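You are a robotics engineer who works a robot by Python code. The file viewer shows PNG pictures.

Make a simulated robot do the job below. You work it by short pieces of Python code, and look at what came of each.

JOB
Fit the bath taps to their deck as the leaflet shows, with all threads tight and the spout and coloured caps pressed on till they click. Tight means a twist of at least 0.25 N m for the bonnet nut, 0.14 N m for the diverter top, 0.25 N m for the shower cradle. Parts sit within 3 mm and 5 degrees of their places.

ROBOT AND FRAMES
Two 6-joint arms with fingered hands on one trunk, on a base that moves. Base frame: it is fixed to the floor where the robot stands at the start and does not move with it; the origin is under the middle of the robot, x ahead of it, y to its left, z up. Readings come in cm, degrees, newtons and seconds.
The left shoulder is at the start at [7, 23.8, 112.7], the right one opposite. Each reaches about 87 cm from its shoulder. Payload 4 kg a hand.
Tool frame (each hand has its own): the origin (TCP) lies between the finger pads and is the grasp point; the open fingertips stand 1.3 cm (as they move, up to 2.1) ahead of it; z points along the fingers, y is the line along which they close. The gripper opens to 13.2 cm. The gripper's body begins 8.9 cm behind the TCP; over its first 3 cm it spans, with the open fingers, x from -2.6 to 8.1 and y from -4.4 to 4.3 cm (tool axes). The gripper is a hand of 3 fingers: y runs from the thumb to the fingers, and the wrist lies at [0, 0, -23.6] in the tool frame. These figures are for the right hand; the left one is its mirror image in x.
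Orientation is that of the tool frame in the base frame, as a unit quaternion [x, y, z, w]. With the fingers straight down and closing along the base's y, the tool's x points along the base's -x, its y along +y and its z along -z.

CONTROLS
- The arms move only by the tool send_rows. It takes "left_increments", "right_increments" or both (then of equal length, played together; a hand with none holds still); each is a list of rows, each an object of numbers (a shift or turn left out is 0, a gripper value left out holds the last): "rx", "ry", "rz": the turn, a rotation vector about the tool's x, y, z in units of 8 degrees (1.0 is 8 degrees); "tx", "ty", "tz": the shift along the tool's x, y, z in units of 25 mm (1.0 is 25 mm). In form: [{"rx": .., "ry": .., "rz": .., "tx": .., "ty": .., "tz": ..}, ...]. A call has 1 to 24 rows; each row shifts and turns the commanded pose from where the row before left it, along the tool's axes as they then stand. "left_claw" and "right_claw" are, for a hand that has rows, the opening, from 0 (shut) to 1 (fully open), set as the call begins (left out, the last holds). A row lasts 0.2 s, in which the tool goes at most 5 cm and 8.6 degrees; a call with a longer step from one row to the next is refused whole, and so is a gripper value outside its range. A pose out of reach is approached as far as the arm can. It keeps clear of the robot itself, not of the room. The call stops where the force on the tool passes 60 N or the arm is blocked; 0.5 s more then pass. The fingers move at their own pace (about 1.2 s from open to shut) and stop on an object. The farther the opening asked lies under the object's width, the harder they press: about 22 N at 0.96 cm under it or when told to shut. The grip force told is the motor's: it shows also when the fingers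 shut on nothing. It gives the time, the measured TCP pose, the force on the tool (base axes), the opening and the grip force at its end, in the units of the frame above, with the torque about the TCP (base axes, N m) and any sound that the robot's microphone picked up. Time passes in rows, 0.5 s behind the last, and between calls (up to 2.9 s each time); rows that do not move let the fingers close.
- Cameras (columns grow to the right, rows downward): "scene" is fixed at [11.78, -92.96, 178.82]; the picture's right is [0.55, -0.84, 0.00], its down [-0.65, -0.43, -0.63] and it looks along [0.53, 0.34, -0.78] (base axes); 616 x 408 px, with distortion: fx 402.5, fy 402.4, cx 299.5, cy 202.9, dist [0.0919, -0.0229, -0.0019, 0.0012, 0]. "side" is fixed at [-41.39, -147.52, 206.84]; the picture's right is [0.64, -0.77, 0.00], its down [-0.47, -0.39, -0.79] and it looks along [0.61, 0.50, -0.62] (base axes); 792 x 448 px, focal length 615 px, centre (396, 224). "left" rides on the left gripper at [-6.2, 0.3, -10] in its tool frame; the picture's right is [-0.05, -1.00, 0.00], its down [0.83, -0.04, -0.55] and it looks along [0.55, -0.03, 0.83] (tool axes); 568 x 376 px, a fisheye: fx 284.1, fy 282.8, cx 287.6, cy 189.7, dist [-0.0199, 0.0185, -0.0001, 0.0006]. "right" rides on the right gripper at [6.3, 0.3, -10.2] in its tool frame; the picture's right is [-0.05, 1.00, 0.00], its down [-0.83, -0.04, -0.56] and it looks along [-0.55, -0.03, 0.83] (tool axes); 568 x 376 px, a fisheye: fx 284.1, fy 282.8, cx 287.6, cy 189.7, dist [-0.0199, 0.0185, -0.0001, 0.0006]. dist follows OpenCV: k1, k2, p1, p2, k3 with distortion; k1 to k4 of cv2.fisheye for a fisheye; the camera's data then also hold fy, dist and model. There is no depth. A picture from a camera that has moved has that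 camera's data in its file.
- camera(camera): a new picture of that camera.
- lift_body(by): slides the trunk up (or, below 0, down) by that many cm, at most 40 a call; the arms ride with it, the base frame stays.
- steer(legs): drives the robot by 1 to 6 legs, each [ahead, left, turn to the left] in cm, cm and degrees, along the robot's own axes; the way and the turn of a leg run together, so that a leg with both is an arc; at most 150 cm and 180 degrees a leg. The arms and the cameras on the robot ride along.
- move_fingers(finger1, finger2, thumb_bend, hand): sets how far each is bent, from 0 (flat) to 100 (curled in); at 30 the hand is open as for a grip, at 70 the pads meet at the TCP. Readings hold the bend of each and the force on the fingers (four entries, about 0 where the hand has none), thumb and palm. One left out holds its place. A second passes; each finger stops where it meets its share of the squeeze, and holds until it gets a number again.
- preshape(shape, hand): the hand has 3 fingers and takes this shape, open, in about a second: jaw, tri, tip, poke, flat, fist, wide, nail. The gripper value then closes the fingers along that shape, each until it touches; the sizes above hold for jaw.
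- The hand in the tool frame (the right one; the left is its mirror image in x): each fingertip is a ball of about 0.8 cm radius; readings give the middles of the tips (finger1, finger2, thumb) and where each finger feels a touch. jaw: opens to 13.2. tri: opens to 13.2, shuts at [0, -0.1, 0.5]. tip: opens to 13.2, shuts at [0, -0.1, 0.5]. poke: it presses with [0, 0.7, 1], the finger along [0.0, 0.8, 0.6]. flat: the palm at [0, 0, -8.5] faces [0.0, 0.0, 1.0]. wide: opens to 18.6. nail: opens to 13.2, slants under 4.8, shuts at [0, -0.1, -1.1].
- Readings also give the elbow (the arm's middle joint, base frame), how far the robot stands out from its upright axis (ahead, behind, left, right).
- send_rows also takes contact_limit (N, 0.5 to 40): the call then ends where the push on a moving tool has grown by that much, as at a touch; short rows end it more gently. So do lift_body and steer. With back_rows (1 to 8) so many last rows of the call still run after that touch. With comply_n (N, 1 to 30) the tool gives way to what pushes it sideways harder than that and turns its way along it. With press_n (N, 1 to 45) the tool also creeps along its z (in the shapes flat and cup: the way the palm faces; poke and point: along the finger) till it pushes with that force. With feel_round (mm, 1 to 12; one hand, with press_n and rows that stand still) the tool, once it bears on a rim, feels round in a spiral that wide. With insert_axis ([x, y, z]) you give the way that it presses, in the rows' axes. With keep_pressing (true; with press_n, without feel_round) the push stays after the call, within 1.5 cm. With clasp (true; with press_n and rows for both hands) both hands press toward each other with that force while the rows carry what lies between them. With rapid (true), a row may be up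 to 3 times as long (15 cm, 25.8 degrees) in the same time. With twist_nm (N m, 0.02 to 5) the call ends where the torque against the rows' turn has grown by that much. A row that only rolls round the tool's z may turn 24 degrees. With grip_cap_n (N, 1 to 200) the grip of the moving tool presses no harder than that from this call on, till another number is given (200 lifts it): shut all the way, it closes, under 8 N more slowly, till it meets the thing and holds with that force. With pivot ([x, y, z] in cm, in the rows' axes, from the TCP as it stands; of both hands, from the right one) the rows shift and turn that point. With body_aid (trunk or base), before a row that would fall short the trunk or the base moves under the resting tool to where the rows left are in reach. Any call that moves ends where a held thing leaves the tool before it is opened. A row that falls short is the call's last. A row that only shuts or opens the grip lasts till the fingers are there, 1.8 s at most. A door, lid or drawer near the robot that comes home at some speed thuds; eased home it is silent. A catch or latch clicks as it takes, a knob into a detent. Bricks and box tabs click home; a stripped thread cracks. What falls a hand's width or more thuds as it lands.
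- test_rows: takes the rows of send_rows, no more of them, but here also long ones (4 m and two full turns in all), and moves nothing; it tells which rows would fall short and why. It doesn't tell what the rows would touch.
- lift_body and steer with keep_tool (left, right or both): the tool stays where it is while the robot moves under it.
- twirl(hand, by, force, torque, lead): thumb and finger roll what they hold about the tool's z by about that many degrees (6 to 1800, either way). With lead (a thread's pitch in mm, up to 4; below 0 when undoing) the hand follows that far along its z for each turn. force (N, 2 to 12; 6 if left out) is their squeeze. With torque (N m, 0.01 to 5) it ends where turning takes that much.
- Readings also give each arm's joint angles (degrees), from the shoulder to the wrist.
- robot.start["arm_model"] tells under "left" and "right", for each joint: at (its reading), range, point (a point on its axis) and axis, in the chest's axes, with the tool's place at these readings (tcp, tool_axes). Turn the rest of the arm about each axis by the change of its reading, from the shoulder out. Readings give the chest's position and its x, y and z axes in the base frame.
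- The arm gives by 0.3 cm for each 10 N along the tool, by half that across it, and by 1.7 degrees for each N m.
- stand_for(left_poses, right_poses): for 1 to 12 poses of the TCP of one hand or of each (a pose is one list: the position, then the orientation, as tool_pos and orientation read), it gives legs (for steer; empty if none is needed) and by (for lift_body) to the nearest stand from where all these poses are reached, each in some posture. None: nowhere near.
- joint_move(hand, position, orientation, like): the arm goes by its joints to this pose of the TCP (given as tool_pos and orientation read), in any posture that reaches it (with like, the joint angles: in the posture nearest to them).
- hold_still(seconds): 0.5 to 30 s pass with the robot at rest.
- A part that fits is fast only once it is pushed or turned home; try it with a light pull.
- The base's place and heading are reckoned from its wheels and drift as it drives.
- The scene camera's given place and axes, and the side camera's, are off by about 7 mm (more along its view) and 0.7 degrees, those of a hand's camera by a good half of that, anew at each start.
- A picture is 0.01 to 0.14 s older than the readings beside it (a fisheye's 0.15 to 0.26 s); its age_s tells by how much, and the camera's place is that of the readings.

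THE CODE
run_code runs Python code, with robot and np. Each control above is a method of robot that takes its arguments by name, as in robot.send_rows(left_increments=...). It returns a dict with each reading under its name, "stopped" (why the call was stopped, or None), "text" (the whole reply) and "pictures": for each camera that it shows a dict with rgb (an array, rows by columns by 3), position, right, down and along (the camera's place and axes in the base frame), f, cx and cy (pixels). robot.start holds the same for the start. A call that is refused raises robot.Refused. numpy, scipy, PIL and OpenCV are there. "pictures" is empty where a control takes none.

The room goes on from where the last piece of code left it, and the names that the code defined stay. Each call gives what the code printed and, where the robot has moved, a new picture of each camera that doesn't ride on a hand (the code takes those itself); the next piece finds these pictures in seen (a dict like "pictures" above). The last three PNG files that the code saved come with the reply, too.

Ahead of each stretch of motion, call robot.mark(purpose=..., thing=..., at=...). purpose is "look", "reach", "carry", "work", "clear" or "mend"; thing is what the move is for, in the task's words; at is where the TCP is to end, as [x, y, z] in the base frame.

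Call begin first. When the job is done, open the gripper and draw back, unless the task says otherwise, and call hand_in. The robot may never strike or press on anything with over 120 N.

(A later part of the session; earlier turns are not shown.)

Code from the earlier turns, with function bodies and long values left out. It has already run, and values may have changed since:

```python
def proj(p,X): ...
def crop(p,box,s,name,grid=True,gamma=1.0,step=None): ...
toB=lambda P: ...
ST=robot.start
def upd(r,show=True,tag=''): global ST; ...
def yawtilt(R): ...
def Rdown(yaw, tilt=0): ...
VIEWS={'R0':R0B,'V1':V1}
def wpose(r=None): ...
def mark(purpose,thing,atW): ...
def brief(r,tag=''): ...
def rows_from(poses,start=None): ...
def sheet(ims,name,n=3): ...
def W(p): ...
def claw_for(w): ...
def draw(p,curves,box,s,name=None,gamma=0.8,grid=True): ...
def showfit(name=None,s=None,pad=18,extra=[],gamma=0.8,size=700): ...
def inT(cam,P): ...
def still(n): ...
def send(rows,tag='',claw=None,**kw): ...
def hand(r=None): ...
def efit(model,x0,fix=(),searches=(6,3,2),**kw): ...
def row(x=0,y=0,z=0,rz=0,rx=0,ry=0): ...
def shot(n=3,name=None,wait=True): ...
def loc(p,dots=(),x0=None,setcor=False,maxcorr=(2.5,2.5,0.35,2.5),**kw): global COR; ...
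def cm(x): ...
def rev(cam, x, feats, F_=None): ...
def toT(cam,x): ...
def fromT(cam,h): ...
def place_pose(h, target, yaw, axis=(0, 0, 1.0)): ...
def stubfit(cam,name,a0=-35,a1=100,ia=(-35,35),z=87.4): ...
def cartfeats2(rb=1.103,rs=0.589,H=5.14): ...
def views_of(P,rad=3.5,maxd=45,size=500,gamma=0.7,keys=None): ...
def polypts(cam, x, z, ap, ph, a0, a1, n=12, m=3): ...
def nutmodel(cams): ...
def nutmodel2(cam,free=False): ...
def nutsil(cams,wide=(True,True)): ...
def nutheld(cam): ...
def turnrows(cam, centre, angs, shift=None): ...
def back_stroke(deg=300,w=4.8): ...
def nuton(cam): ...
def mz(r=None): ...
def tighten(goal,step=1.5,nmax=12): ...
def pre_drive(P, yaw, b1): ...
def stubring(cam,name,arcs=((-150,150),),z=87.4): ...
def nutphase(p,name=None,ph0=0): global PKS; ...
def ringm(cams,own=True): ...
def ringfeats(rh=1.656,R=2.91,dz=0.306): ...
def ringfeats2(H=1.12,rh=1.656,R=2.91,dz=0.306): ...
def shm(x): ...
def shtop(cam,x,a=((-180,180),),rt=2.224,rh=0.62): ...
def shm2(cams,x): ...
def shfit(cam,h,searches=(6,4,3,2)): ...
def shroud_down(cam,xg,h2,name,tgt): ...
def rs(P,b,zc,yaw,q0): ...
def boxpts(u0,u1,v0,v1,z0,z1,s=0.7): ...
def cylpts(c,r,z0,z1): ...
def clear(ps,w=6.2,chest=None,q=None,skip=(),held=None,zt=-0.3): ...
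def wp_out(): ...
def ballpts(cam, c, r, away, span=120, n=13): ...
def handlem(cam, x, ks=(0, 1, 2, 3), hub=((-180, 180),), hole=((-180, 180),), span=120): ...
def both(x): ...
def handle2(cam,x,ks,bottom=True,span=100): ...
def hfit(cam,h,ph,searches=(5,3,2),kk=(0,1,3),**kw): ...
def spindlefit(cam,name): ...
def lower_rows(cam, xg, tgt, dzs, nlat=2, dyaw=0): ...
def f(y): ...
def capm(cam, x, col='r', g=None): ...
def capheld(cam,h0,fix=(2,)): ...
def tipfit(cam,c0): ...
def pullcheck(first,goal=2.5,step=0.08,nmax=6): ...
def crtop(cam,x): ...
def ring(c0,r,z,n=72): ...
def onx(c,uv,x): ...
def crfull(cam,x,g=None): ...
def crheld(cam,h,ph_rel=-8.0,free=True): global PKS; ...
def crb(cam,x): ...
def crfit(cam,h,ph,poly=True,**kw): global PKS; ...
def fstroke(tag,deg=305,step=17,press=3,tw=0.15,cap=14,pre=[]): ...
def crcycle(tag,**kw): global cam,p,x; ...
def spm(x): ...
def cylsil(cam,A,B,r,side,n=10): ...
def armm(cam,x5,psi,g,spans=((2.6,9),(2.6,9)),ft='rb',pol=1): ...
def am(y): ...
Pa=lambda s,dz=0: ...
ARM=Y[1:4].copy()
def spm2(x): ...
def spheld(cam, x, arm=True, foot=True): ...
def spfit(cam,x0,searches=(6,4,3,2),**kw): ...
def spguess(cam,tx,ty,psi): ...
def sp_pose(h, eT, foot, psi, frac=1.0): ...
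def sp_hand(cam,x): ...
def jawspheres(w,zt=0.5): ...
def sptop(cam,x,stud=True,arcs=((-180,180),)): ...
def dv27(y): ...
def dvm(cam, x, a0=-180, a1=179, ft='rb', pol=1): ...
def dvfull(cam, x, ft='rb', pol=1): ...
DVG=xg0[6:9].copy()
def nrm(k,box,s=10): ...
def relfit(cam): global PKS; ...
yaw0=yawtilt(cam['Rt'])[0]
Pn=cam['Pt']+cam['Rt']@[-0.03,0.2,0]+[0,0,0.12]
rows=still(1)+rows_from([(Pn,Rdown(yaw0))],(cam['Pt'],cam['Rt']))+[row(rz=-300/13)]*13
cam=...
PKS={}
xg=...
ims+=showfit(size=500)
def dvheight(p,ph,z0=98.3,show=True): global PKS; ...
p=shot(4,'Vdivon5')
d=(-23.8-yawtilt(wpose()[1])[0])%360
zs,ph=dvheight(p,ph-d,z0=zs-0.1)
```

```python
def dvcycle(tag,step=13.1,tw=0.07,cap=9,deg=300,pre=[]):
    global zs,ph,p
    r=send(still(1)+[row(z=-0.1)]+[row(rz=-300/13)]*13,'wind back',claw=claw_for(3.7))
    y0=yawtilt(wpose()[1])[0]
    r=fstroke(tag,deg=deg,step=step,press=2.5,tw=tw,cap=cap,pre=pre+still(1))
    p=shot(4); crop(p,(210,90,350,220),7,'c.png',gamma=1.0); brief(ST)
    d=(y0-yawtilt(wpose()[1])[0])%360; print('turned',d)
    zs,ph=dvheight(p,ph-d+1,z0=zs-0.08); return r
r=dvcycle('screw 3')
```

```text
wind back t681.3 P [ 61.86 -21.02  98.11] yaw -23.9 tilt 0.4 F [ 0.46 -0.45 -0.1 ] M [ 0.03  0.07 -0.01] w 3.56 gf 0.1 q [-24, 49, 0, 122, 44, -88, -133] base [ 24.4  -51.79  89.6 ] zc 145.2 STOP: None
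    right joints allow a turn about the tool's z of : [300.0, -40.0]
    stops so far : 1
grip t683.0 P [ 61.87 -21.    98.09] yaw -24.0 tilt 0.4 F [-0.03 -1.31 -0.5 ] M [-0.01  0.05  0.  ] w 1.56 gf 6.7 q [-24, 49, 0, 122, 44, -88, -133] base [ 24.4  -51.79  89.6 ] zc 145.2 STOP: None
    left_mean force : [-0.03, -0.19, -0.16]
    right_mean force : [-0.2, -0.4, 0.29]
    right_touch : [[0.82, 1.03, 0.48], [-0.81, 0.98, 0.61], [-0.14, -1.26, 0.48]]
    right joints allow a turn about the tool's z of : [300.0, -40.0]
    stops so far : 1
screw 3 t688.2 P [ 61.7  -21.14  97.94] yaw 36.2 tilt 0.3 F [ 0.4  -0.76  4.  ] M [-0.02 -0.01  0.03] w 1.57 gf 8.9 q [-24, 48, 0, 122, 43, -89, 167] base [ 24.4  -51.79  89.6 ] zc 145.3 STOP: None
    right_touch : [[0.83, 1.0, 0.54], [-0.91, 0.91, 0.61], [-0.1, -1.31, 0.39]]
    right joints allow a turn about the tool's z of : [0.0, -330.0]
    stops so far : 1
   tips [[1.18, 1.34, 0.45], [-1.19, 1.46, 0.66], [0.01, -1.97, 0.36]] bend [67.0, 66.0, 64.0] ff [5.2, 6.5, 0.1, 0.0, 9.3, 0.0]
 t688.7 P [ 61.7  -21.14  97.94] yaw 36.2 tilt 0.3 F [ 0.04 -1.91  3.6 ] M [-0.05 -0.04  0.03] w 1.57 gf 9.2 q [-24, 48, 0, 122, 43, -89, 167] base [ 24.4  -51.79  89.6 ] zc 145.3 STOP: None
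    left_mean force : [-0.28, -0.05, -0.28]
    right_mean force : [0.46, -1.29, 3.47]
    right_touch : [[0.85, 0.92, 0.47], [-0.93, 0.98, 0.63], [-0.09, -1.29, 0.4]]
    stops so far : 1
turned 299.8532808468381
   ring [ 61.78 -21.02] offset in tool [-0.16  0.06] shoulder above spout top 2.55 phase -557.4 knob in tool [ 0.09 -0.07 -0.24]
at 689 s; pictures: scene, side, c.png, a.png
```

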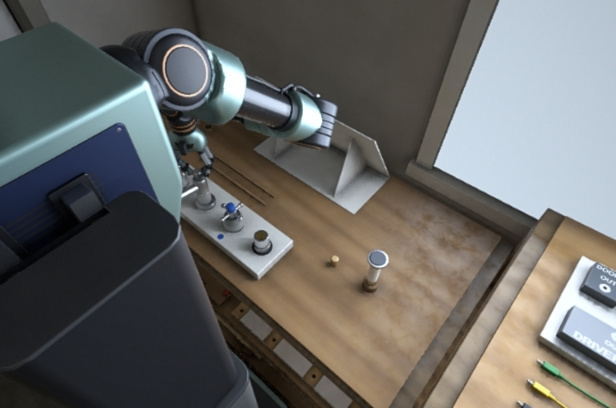

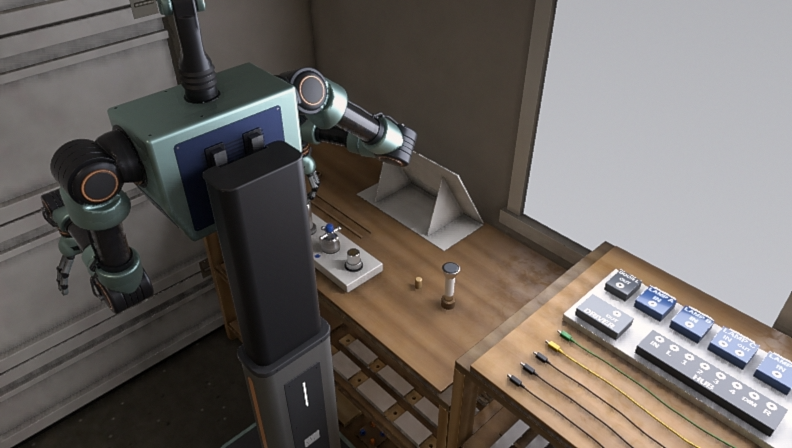

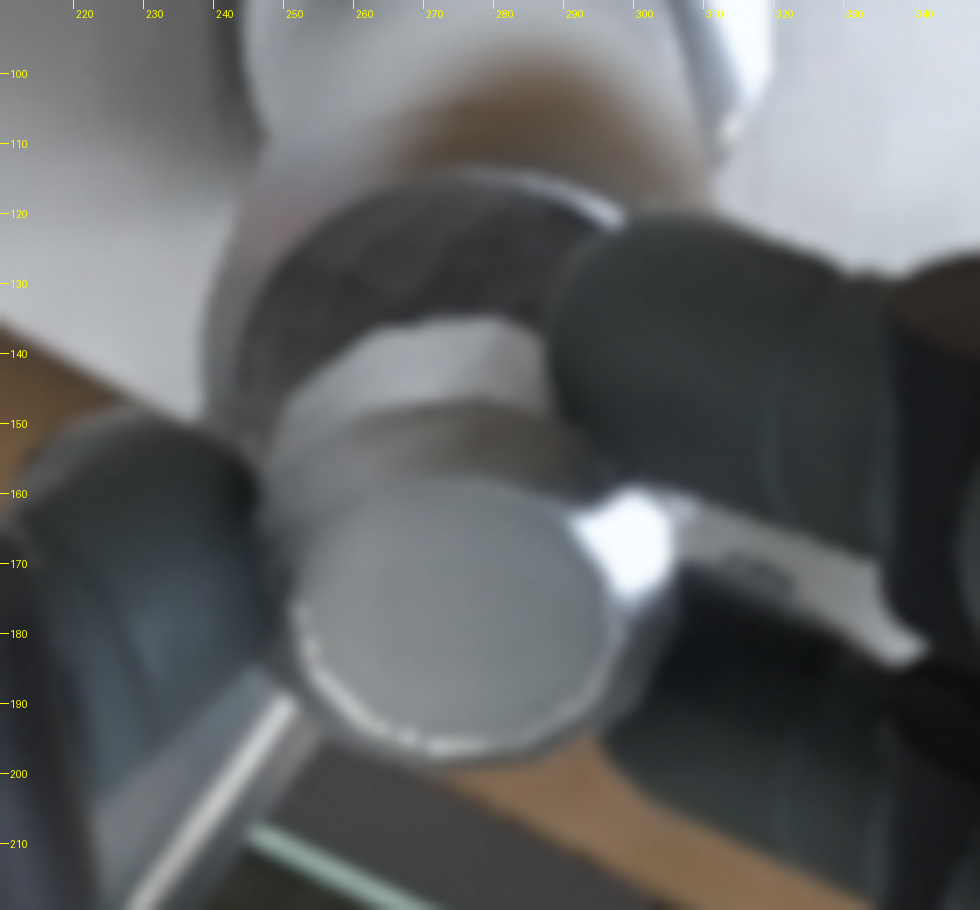

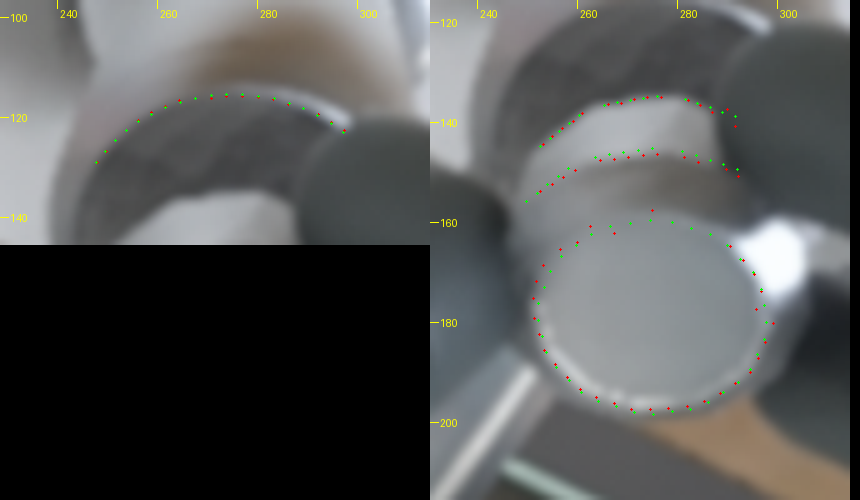

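```python
r=dvcycle('screw 4',cap=10)
```

```text
wind back t693.0 P [ 61.87 -21.07  97.99] yaw -23.7 tilt 0.3 F [0.21 0.73 0.5 ] M [ 0.   -0.01 -0.02] w 3.69 gf 0.1 q [-24, 49, 0, 122, 43, -88, -133] base [ 24.4  -51.79  89.6 ] zc 145.2 STOP: None
    right joints allow a turn about the tool's z of : [300.0, -40.0]
    stops so far : 1
grip t694.9 P [ 61.81 -21.15  97.92] yaw -23.8 tilt 0.3 F [1.42 1.49 0.8 ] M [-0.    0.02 -0.01] w 1.71 gf 10.6 q [-24, 49, 0, 122, 43, -88, -133] base [ 24.4  -51.79  89.6 ] zc 145.2 STOP: None
    left_mean force : [0.06, 0.18, -0.03]
    right_mean force : [0.89, 0.72, 0.24]
    right_touch : [[0.83, 1.07, 0.41], [-0.88, 1.12, 0.5], [0.02, -1.11, 0.4]]
    right joints allow a turn about the tool's z of : [300.0, -40.0]
    stops so far : 1
screw 4 t700.3 P [ 61.71 -21.04  97.79] yaw 36.4 tilt 0.3 F [-2.66  1.88  0.9 ] M [0.03 0.   0.03] w 1.72 gf 9.8 q [-24, 48, 0, 122, 43, -88, 167] base [ 24.4  -51.79  89.6 ] zc 145.2 STOP: None
    right_touch : [[0.8, 1.01, 0.54], [-0.76, 1.16, 0.4], [0.01, -1.1, 0.36]]
    right joints allow a turn about the tool's z of : [0.0, -330.0]
    stops so far : 1
   tips [[1.24, 1.48, 0.49], [-1.24, 1.59, 0.38], [0.04, -1.82, 0.41]] bend [66.0, 66.0, 65.0] ff [4.8, 4.1, 0.0, 0.0, 11.0, 0.1]
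 t700.8 P [ 61.71 -21.03  97.79] yaw 36.2 tilt 0.5 F [-2.17  2.75  1.2 ] M [0.04 0.06 0.02] w 1.72 gf 10.2 q [-24, 48, 0, 122, 43, -88, 167] base [ 24.4  -51.79  89.6 ] zc 145.2 STOP: None
    left_mean force : [-0.09, 0.28, -0.01]
    right_mean force : [-1.95, 2.5, 1.83]
    right_touch : [[0.84, 0.98, 0.51], [-0.83, 1.07, 0.41], [0.02, -1.07, 0.43]]
    stops so far : 1
turned 300.0745507483022
   ring [ 61.87 -20.99] offset in tool [-0.16  0.06] shoulder above spout top 2.47 phase -857.3 knob in tool [ 0.11  0.07 -0.3 ]
at 701 s; pictures: scene, side, c.png, a.png
```

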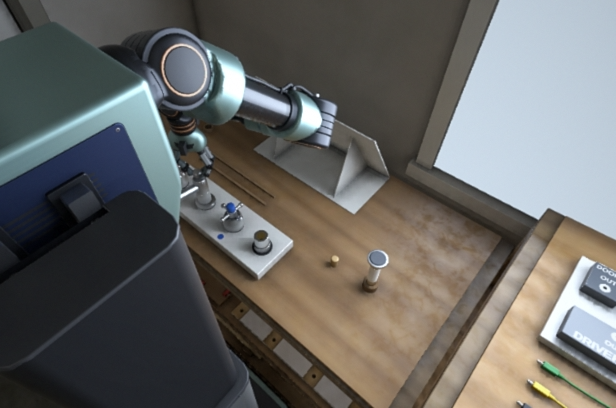

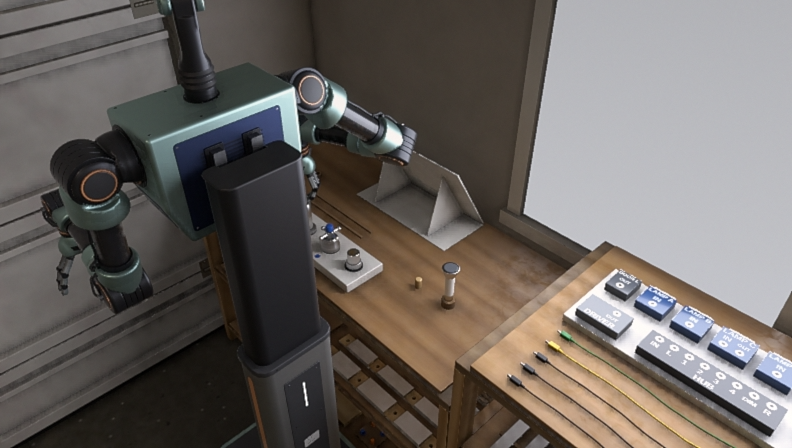

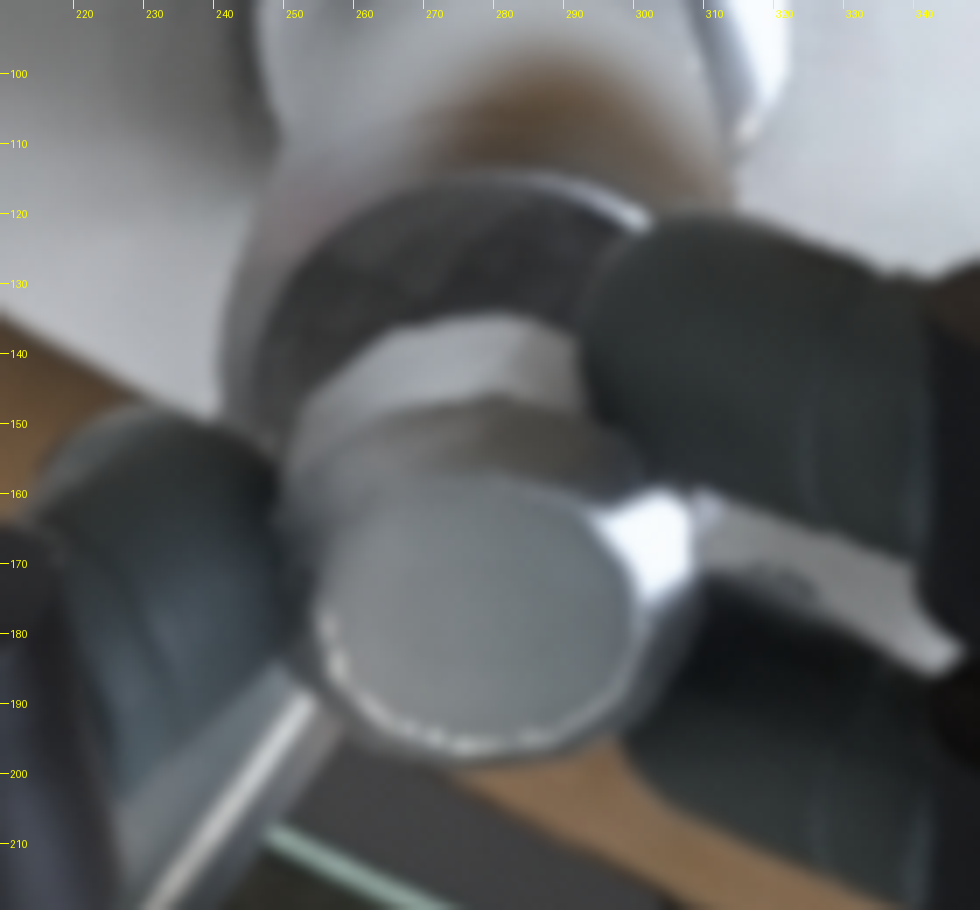

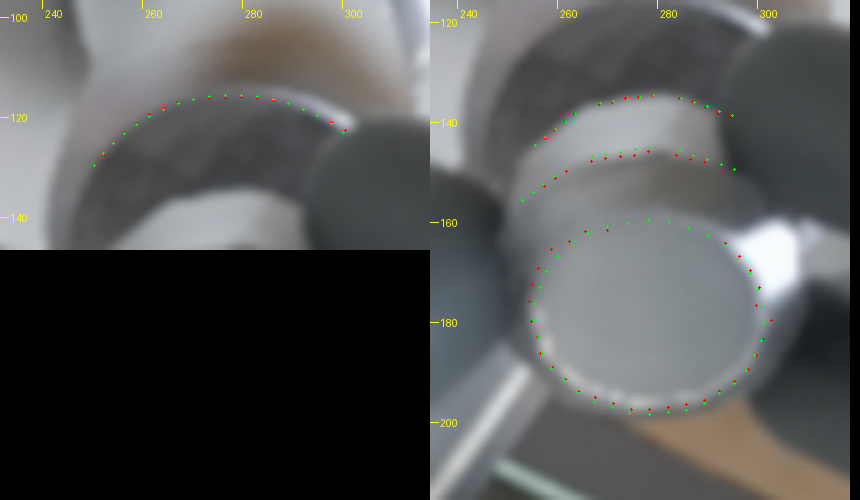

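```python
def armhead(p):
    c=W(p)
    xr=efit(lambda x:rev(c,x,[('a',0,1.519,-35,60,'lum',1)]),[61.84,-21.1,95.6,0,0],fix=[2,3,4],searches=(6,3,2),verbose=False)
    a=efit(lambda y:armm(c,[xr[0],xr[1],85.95,0,0],y[0],ARM,spans=((4.5,10),(4.5,10)),ft='rgb2' if False else 'lum',pol=0),[179.5],searches=(4,3,2),minmag=1.0)
    return c,xr,a[0]
r=send(still(1)+[row(z=-0.15,x=0.03,y=0.02)]+[row(rz=-306.5/13)]*13,'wind back',claw=claw_for(3.7))
r=fstroke('screw 5a',deg=115,step=12,press=2,tw=0.07,cap=15,pre=still(1))
p=shot(4); crop(p,(0,0,568,376),2,'b.png',gamma=0.9); brief(ST)
c=W(p); e=np.array([np.cos(np.radians(179.5)),np.sin(np.radians(179.5)),0])
def armover(p,name='b.png'):
    c=W(p); cur=[proj(c,cylsil(c,np.array([61.85,-21.1,85.95+ARM[0]])+(e+[0,0,ARM[1]])*2.5,np.array([61.85,-21.1,85.95+ARM[0]])+(e+[0,0,ARM[1]])*11,ARM[2],sd,14)[0]) for sd in (1,-1)]
    draw(c,cur,(0,0,568,376),2,name,gamma=0.9)
armover(p)
```

```text
wind back t705.1 P [ 61.93 -21.07  97.92] yaw -16.8 tilt 0.7 F [-0.15 -0.42 -1.  ] M [-0.02 -0.   -0.01] w 3.8 gf 0.1 q [-24, 49, 0, 122, 44, -88, -140] base [ 24.4  -51.79  89.6 ] zc 145.2 STOP: None
    right joints allow a turn about the tool's z of : [310.0, -30.0]
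    stops so far : 1
grip t707.2 P [ 61.95 -21.09  97.88] yaw -17.1 tilt 0.5 F [-0.21 -0.73 -0.3 ] M [-0.02  0.01 -0.02] w 1.79 gf 15.6 q [-24, 49, 0, 122, 44, -88, -140] base [ 24.4  -51.79  89.6 ] zc 145.2 STOP: None
    left_mean force : [-0.01, -0.17, -0.04]
    right_mean force : [-0.09, -0.05, -0.02]
    right_touch : [[0.78, 1.02, 0.5], [-0.91, 1.12, 0.46], [-0.04, -1.07, 0.29]]
    right joints allow a turn about the tool's z of : [310.0, -30.0]
    stops so far : 1
screw 5a t710.2 P [ 61.68 -21.2   97.71] yaw -131.5 tilt 0.8 F [ 0.3  -2.38  0.9 ] M [-0.02 -0.01  0.07] w 1.77 gf 14.8 q [-24, 48, 0, 122, 44, -88, -26] base [ 24.4  -51.79  89.6 ] zc 145.3 STOP: stopped in row 11 (right hand): the torque grew by the amount asked; the commanded pose is now the measured one
    right_touch : [[0.83, 1.0, 0.49], [-0.78, 1.05, 0.48], [-0.02, -1.16, 0.28]]
    right joints allow a turn about the tool's z of : [190.0, -140.0]
    stops so far : 1
    stopped in row 11 (right hand) : the torque grew by the amount asked; the commanded pose is now the measured one
   tips [[1.08, 1.42, 0.45], [-1.22, 1.42, 0.4], [-0.05, -1.75, 0.23]] bend [67.0, 66.0, 64.0] ff [8.9, 5.6, 0.0, 0.0, 14.0, 0.1]
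 t710.7 P [ 61.68 -21.2   97.72] yaw -131.4 tilt 0.7 F [ 0.24 -2.69  0.1 ] M [0.01 0.   0.07] w 1.77 gf 15.4 q [-24, 48, 0, 122, 44, -88, -26] base [ 24.4  -51.79  89.6 ] zc 145.3 STOP: None
    left_mean force : [-0.03, 0.02, -0.24]
    right_mean force : [0.07, -2.64, 0.89]
    right_touch : [[0.81, 1.0, 0.52], [-0.77, 1.17, 0.36], [0.05, -1.09, 0.3]]
    stops so far : 1
at 711 s; pictures: scene, side, b.png
```

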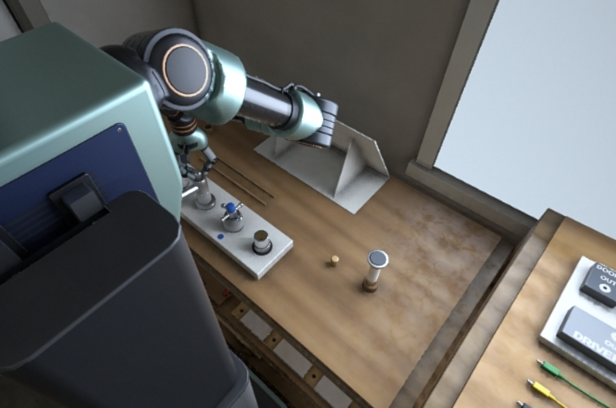

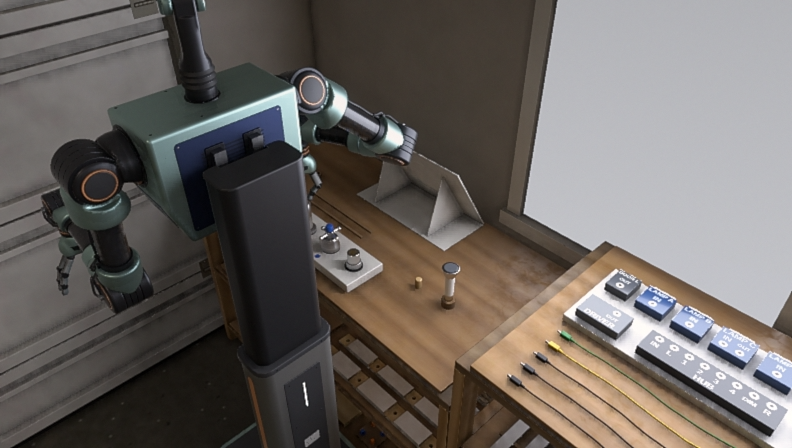

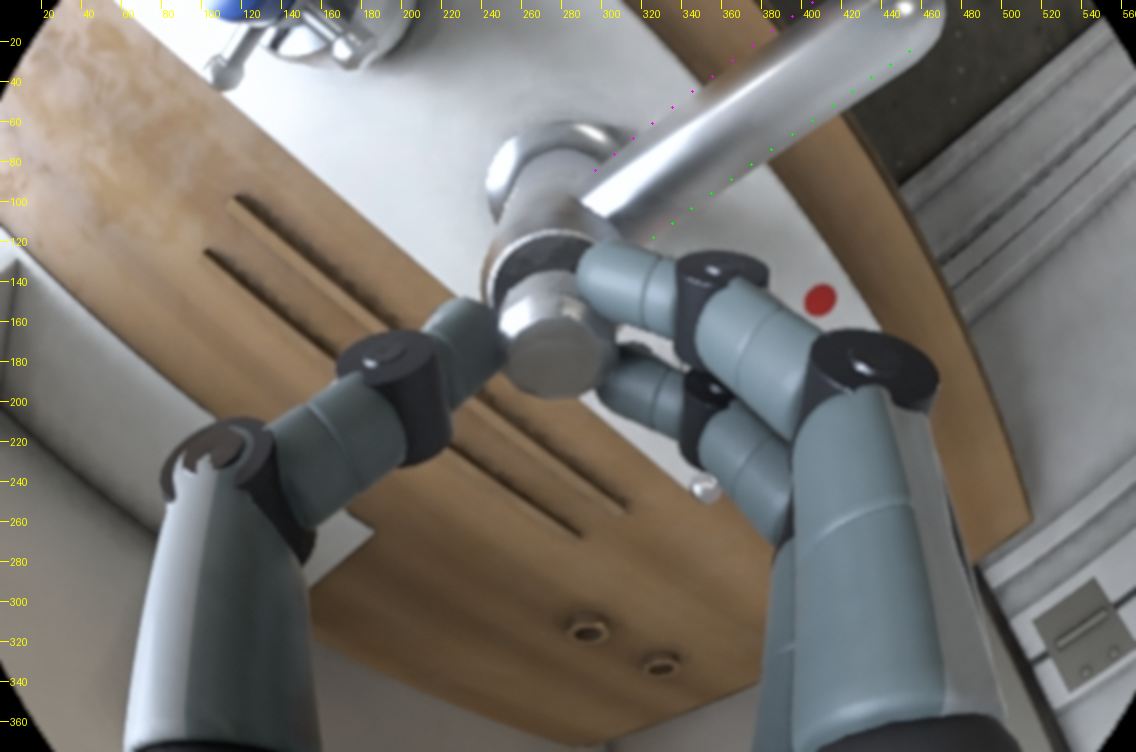

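```python
def armnow(p,dots=('hot',)):
    try: c=loc(p,dots,verbose=False)
    except TypeError: c=loc(p,dots)
    except Exception as e: print(e); c=W(p)
    a=efit(lambda y:armm(c,[61.85,-21.15+y[1],85.95,0,0],y[0],ARM,spans=((3.5,10),(3.5,10)),ft='lum',pol=0),[179.5,0],fix=[1],searches=(4,3,2),minmag=1.0)
    return a[0]
a0=armnow(p); showfit('a.png')
hist=[]
for i in range(4):
    r=upd(robot.send_rows(right_increments=[row(rz=2),row(rz=2)]),show=False); hist.append((round(yawtilt(wpose()[1])[0],1),round(float(mz()),2),r.get('heard')))
    if mz()>=0.17 or r.get('heard'): break
print(hist); p=shot(4); a1=armnow(p); brief(ST); hand(); armover(p)
```

```text
TCP true [ 61.94 -21.14  97.81] corr [0.19 0.07 0.12 0.07]
fit [177.315, 0.0] n 15 / 28 med|r| 0.63
[(np.float64(-135.0), 0.14, None), (np.float64(-138.9), 0.19, None)]
   TCP true [ 61.95 -21.17  97.82] corr [0.16 0.03 0.08 0.04]
fit [177.395, 0.0] n 13 / 28 med|r| 0.49
 t712.5 P [ 61.68 -21.2   97.72] yaw -139.0 tilt 0.6 F [-1.53 -3.02 -0.3 ] M [-0.    0.03  0.14] w 1.77 gf 14.6 q [-24, 48, 0, 122, 44, -88, -18] base [ 24.4  -51.79  89.6 ] zc 145.3 STOP: None
    left_mean force : [0.07, 0.09, -0.05]
    right_mean force : [-1.72, -2.63, -0.47]
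    right_touch : [[0.8, 1.01, 0.44], [-0.72, 1.07, 0.47], [-0.06, -1.1, 0.3]]
    stops so far : 1
   tips [[1.18, 1.35, 0.5], [-1.22, 1.48, 0.39], [-0.05, -1.75, 0.23]] bend [67.0, 66.0, 64.0] ff [11.5, 5.0, 0.1, 0.0, 13.6, 0.0]
at 713 s; pictures: scene, side, a.png, b.png
```

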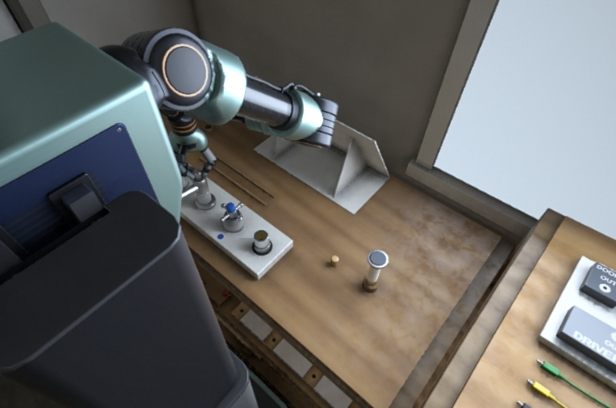

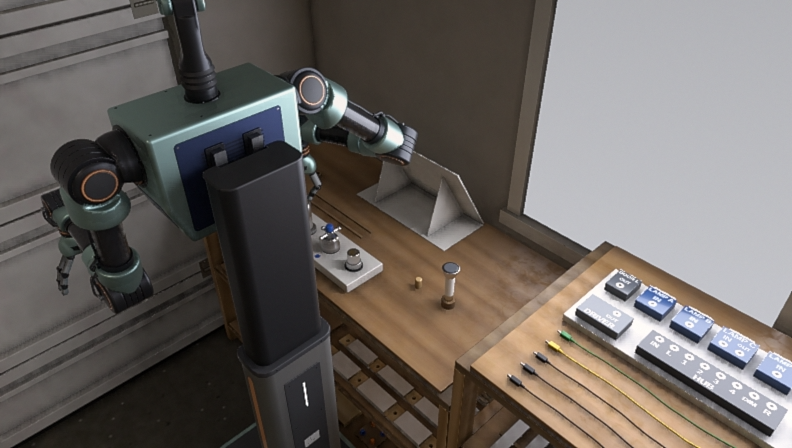

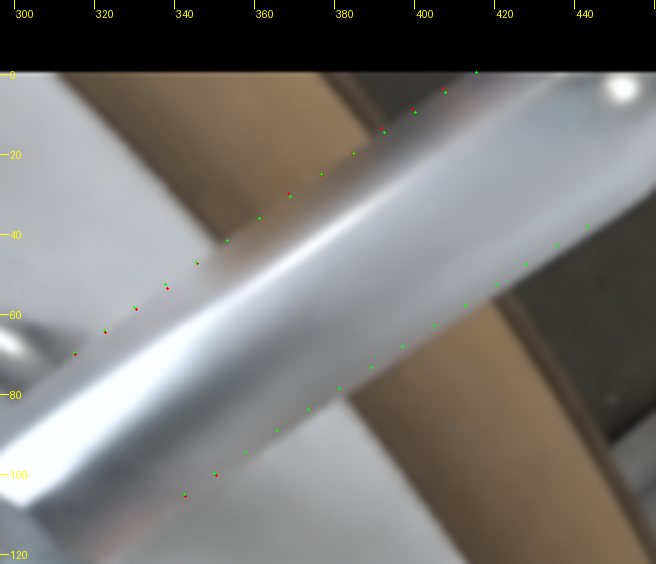

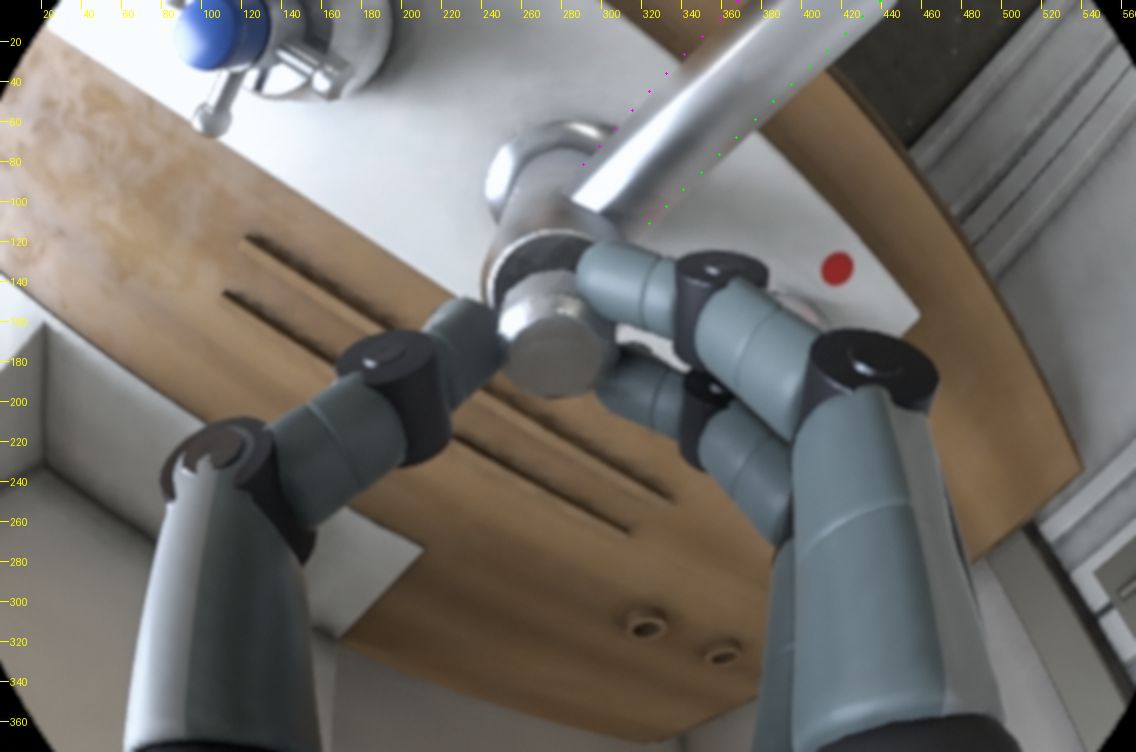

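```python
def mzavg(n=6):
    v=[]
    for i in range(n):
        q=robot.camera(camera='right')
        if 'right_moment' in q: v.append(toB(q['right_moment'])[2])
    if len(set(v))<=1:
        v=[toB(upd(robot.hold_still(seconds=0.5),show=False)['right_moment'])[2] for i in range(3)]
    print('   Mz samples',np.round(v,2)); return float(np.mean(v))
r=send([row(rz=2),row(rz=2)],'tighten'); m=mzavg(); print(m)
if m<0.195:
    r=send([row(rz=1.5),row(rz=1.5)],'tighten'); m=mzavg(); print(m)
hand(); p=shot(4,'Vdivtight'); a1=armnow(p); zs,ph=dvheight(p,-857.3-122,z0=zs-0.05)
```

```text
tighten t713.2 P [ 61.67 -21.2   97.72] yaw -142.7 tilt 0.8 F [ 0.09 -1.5  -0.8 ] M [-0.01  0.05  0.2 ] w 1.77 gf 14.8 q [-24, 49, 0, 122, 44, -88, -14] base [ 24.4  -51.79  89.6 ] zc 145.3 STOP: None
    right_touch : [[0.88, 1.0, 0.47], [-0.77, 1.15, 0.47], [0.02, -1.15, 0.27]]
    right joints allow a turn about the tool's z of : [180.0, -150.0]
    stops so far : 1
   Mz samples [0.21 0.18 0.16]
0.18333333333333335
tighten t715.3 P [ 61.66 -21.2   97.72] yaw -146.0 tilt 0.7 F [ 0.9 -2.3 -0.3] M [0.   0.04 0.27] w 1.77 gf 15.1 q [-24, 48, 0, 122, 44, -88, -11] base [ 24.4  -51.79  89.6 ] zc 145.3 STOP: None
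    right_touch : [[0.79, 1.01, 0.55], [-0.83, 1.15, 0.42], [0.03, -1.07, 0.25]]
    right joints allow a turn about the tool's z of : [180.0, -160.0]
    stops so far : 1
   Mz samples [0.2  0.21 0.2 ]
0.20333333333333337
   tips [[1.18, 1.35, 0.5], [-1.15, 1.64, 0.43], [-0.05, -1.75, 0.23]] bend [67.0, 66.0, 64.0] ff [11.9, 5.2, 0.0, 0.0, 14.0, 0.1]
   TCP true [ 61.94 -21.16  97.82] corr [0.23 0.11 0.07 0.1 ]
fit [176.724, 0.0] n 16 / 28 med|r| 0.45
   ring [ 61.57 -21.22] offset in tool [-0.23 -0.11] shoulder above spout top 2.52 phase -985.2 knob in tool [ 0.09  0.12 -0.37]
at 717 s; pictures: scene, side, a.png
```

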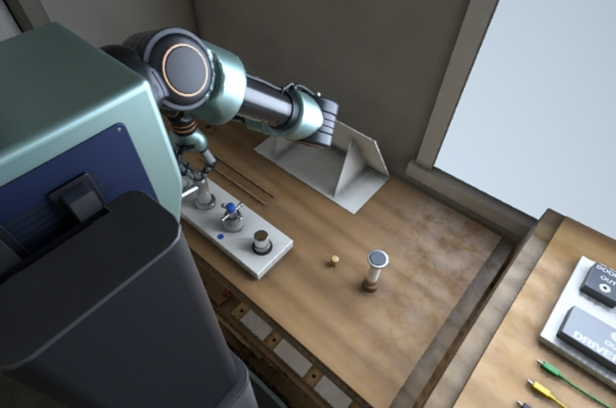

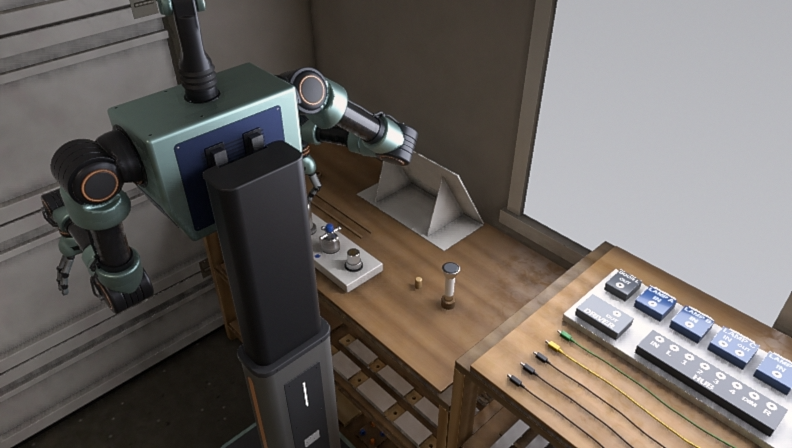

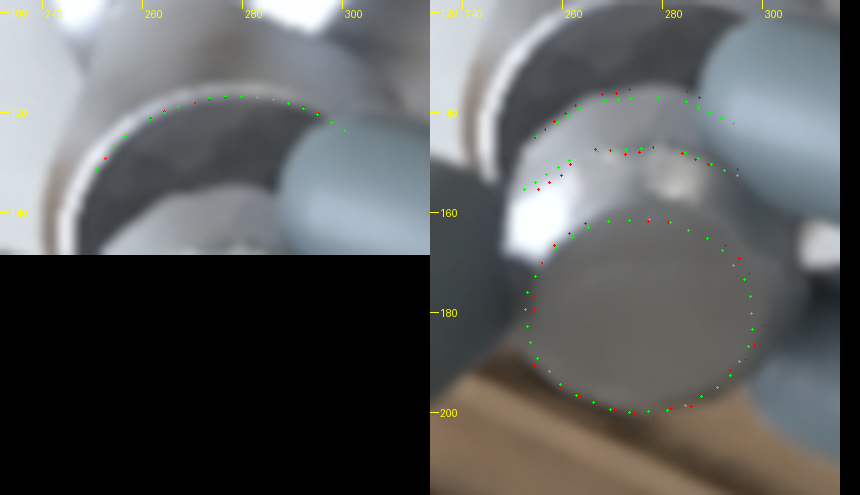

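```python
CL={}
for k,d in (('Vspoutdone',('hot',)),('Vdivon',('hot',)),('Vdivon2',()),('Vdivon3',()),('Vdivfree1',('cold',)),('Vdivon4',('hot',)),('Vdivtight',('hot',))):
    CL[k]=loc(VIEWS[k],d,verbose=False)
ims=[]
for k in ('Vdivon2','Vdivfree1','Vspoutdone','Vdivtight'):
    c=CL[k]; e=np.array([np.cos(np.radians(179.5)),np.sin(np.radians(179.5)),0]); B0=np.array([61.85,-21.15,85.95+ARM[0]])
    cur=[proj(c,cylsil(c,B0+(e+[0,0,ARM[1]])*2.5,B0+(e+[0,0,ARM[1]])*11,ARM[2],sd,14)[0]) for sd in (1,-1)]
    A=np.concatenate(cur); box=[int(A[:,0].min()-25),max(0,int(A[:,1].min()-25)),int(A[:,0].max()+25),int(A[:,1].max()+25)]
    ims.append(draw(c,cur,box,4,gamma=0.9))
sheet(ims,'a.png',2)
```

```text
TCP true [ 61.81 -21.09  98.89] corr [-0.09  0.12  0.04  0.11]
   TCP true [ 62.14 -21.22  98.74] corr [0.03 0.11 0.12 0.17]
   TCP true [ 61.75 -21.33  98.67] corr [ 0.11 -0.07  0.04 -0.02]
   TCP true [ 61.67 -21.23  98.08] corr [ 0.13 -0.12  0.17  0.08]
   TCP true [ 61.71 -21.05  98.08] corr [-0.06 -0.08  0.    0.18]
   TCP true [ 61.68 -20.96  97.99] corr [-0.01 -0.14  0.14 -0.09]
   TCP true [ 61.94 -21.16  97.82] corr [0.23 0.11 0.07 0.1 ]
at 717 s; pictures: a.png
```

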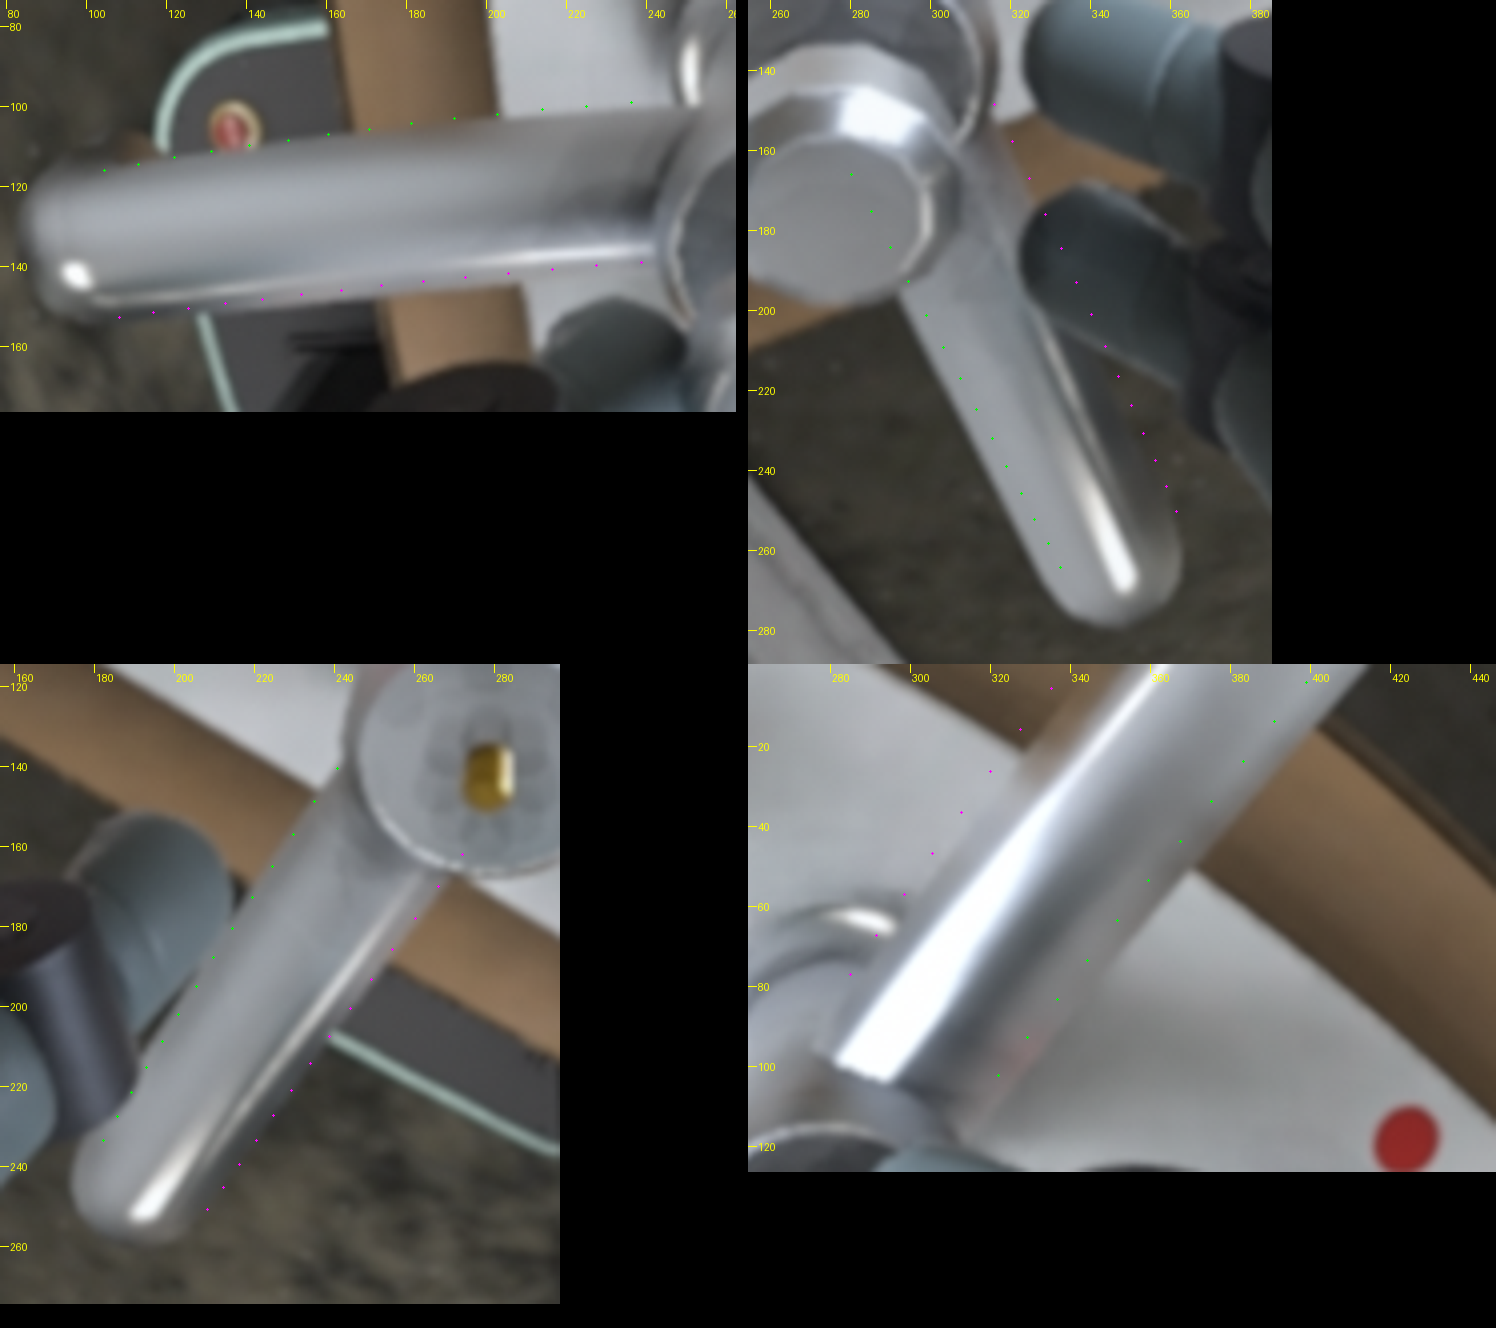

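```python
def jm(y):
    o=[]
    for k,sp,ps_ in (('Vdivon2',((3,10.5),(3,10.5)),y[0]),('Vdivon3',((3,10.5),(3,10.5)),y[0]),('Vdivfree1',((6,10.5),(0,0)),y[0]),('Vspoutdone',((3.5,6),(3.5,9)),y[0]),('Vdivon',((0,0),(3,10.5)),y[0]),('Vdivtight',((3,8.5),(3,7.5)),y[1])):
        c=CL[k]; o+=[(a,c['rgb'],b,0) for a,_,b,_ in armm(c,[61.85,-21.15+y[2],85.95,0,0],ps_,y[3:6],spans=sp)]
    return o
Y=efit(jm,[179.5,178.5,0.15,6.55,0.128,1.2],searches=(4,3,2),minmag=1.0); showfit('a.png',size=550)
```

```text
fit [178.531, 178.278, 0.019, 6.959, 0.153, 1.188] n 127 / 140 med|r| 0.31
at 717 s; pictures: a.png
```

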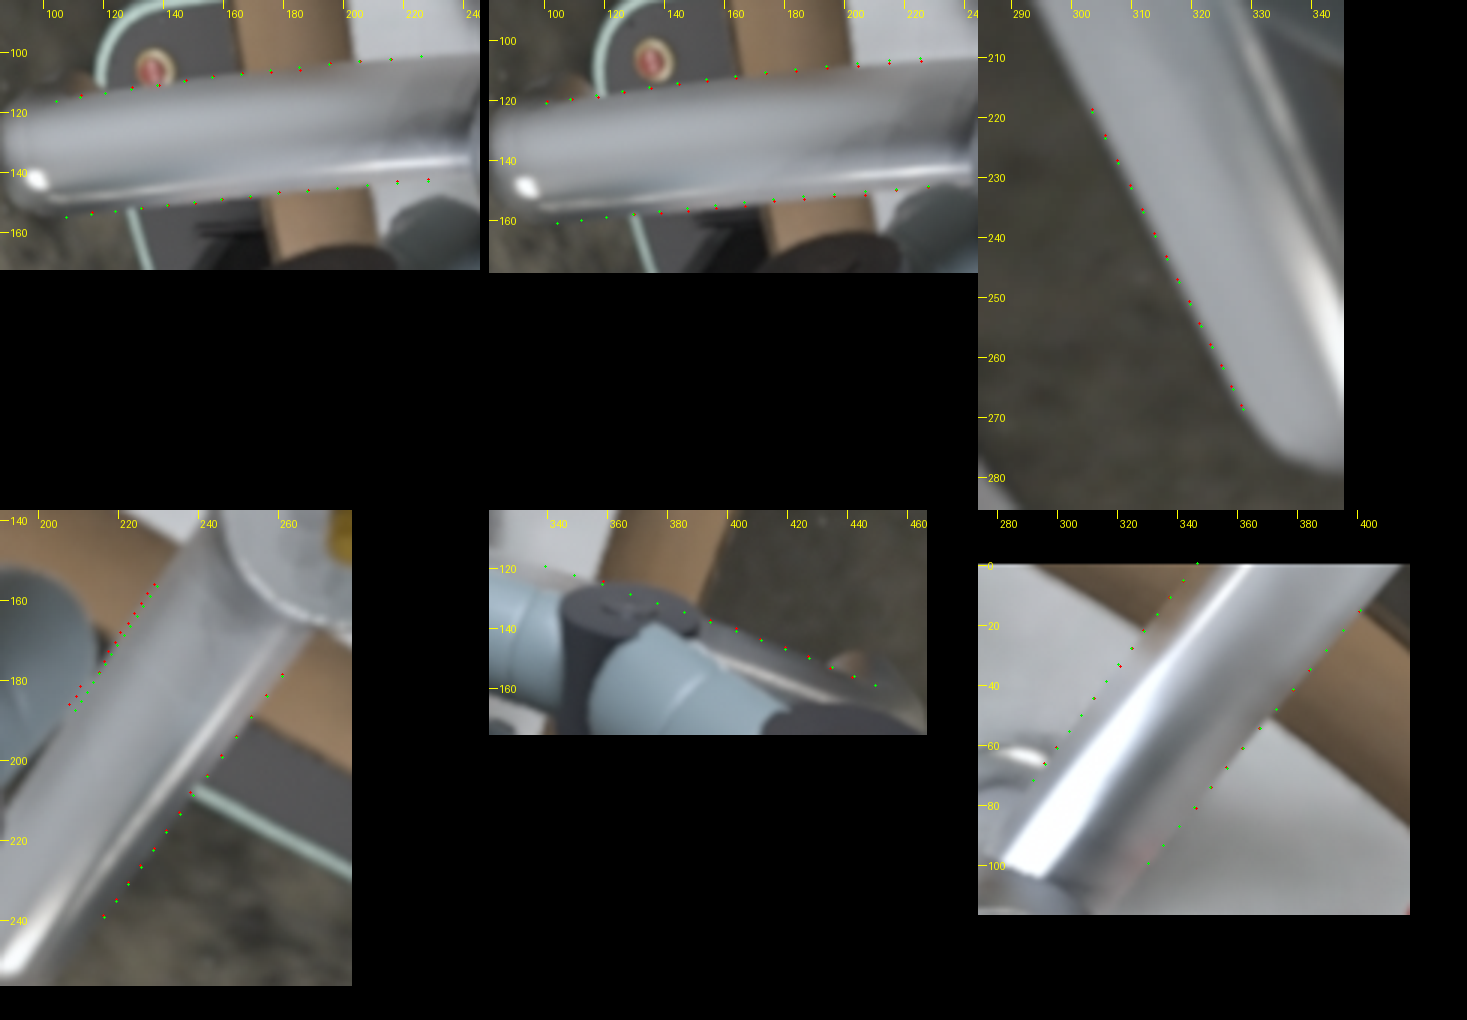

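```python
ARM=Y[3:6].copy()
print({k:v for k,v in ST.items() if 'stand' in k or 'out' in k})
ims=views_of([72.9,-72.4,88.5],rad=8.5,maxd=42,size=520)
sheet(ims[:8],'a.png',4)
crop(VIEWS['Vspout1'],(262,200,352,362),8,'b.png',gamma=1.2)
```

```text
{'stands out': [51.9, 26.8, 31.9, 55.8]}
[('Vspoutheld', 18), ('Vspout3', 18), ('Vspout2', 20), ('V7', 22), ('V73', 25), ('Vspout1', 27), ('Vspoutlift', 28), ('V14', 36), ('V17', 36), ('Vcradledone', 39)]
at 717 s; pictures: b.png
```

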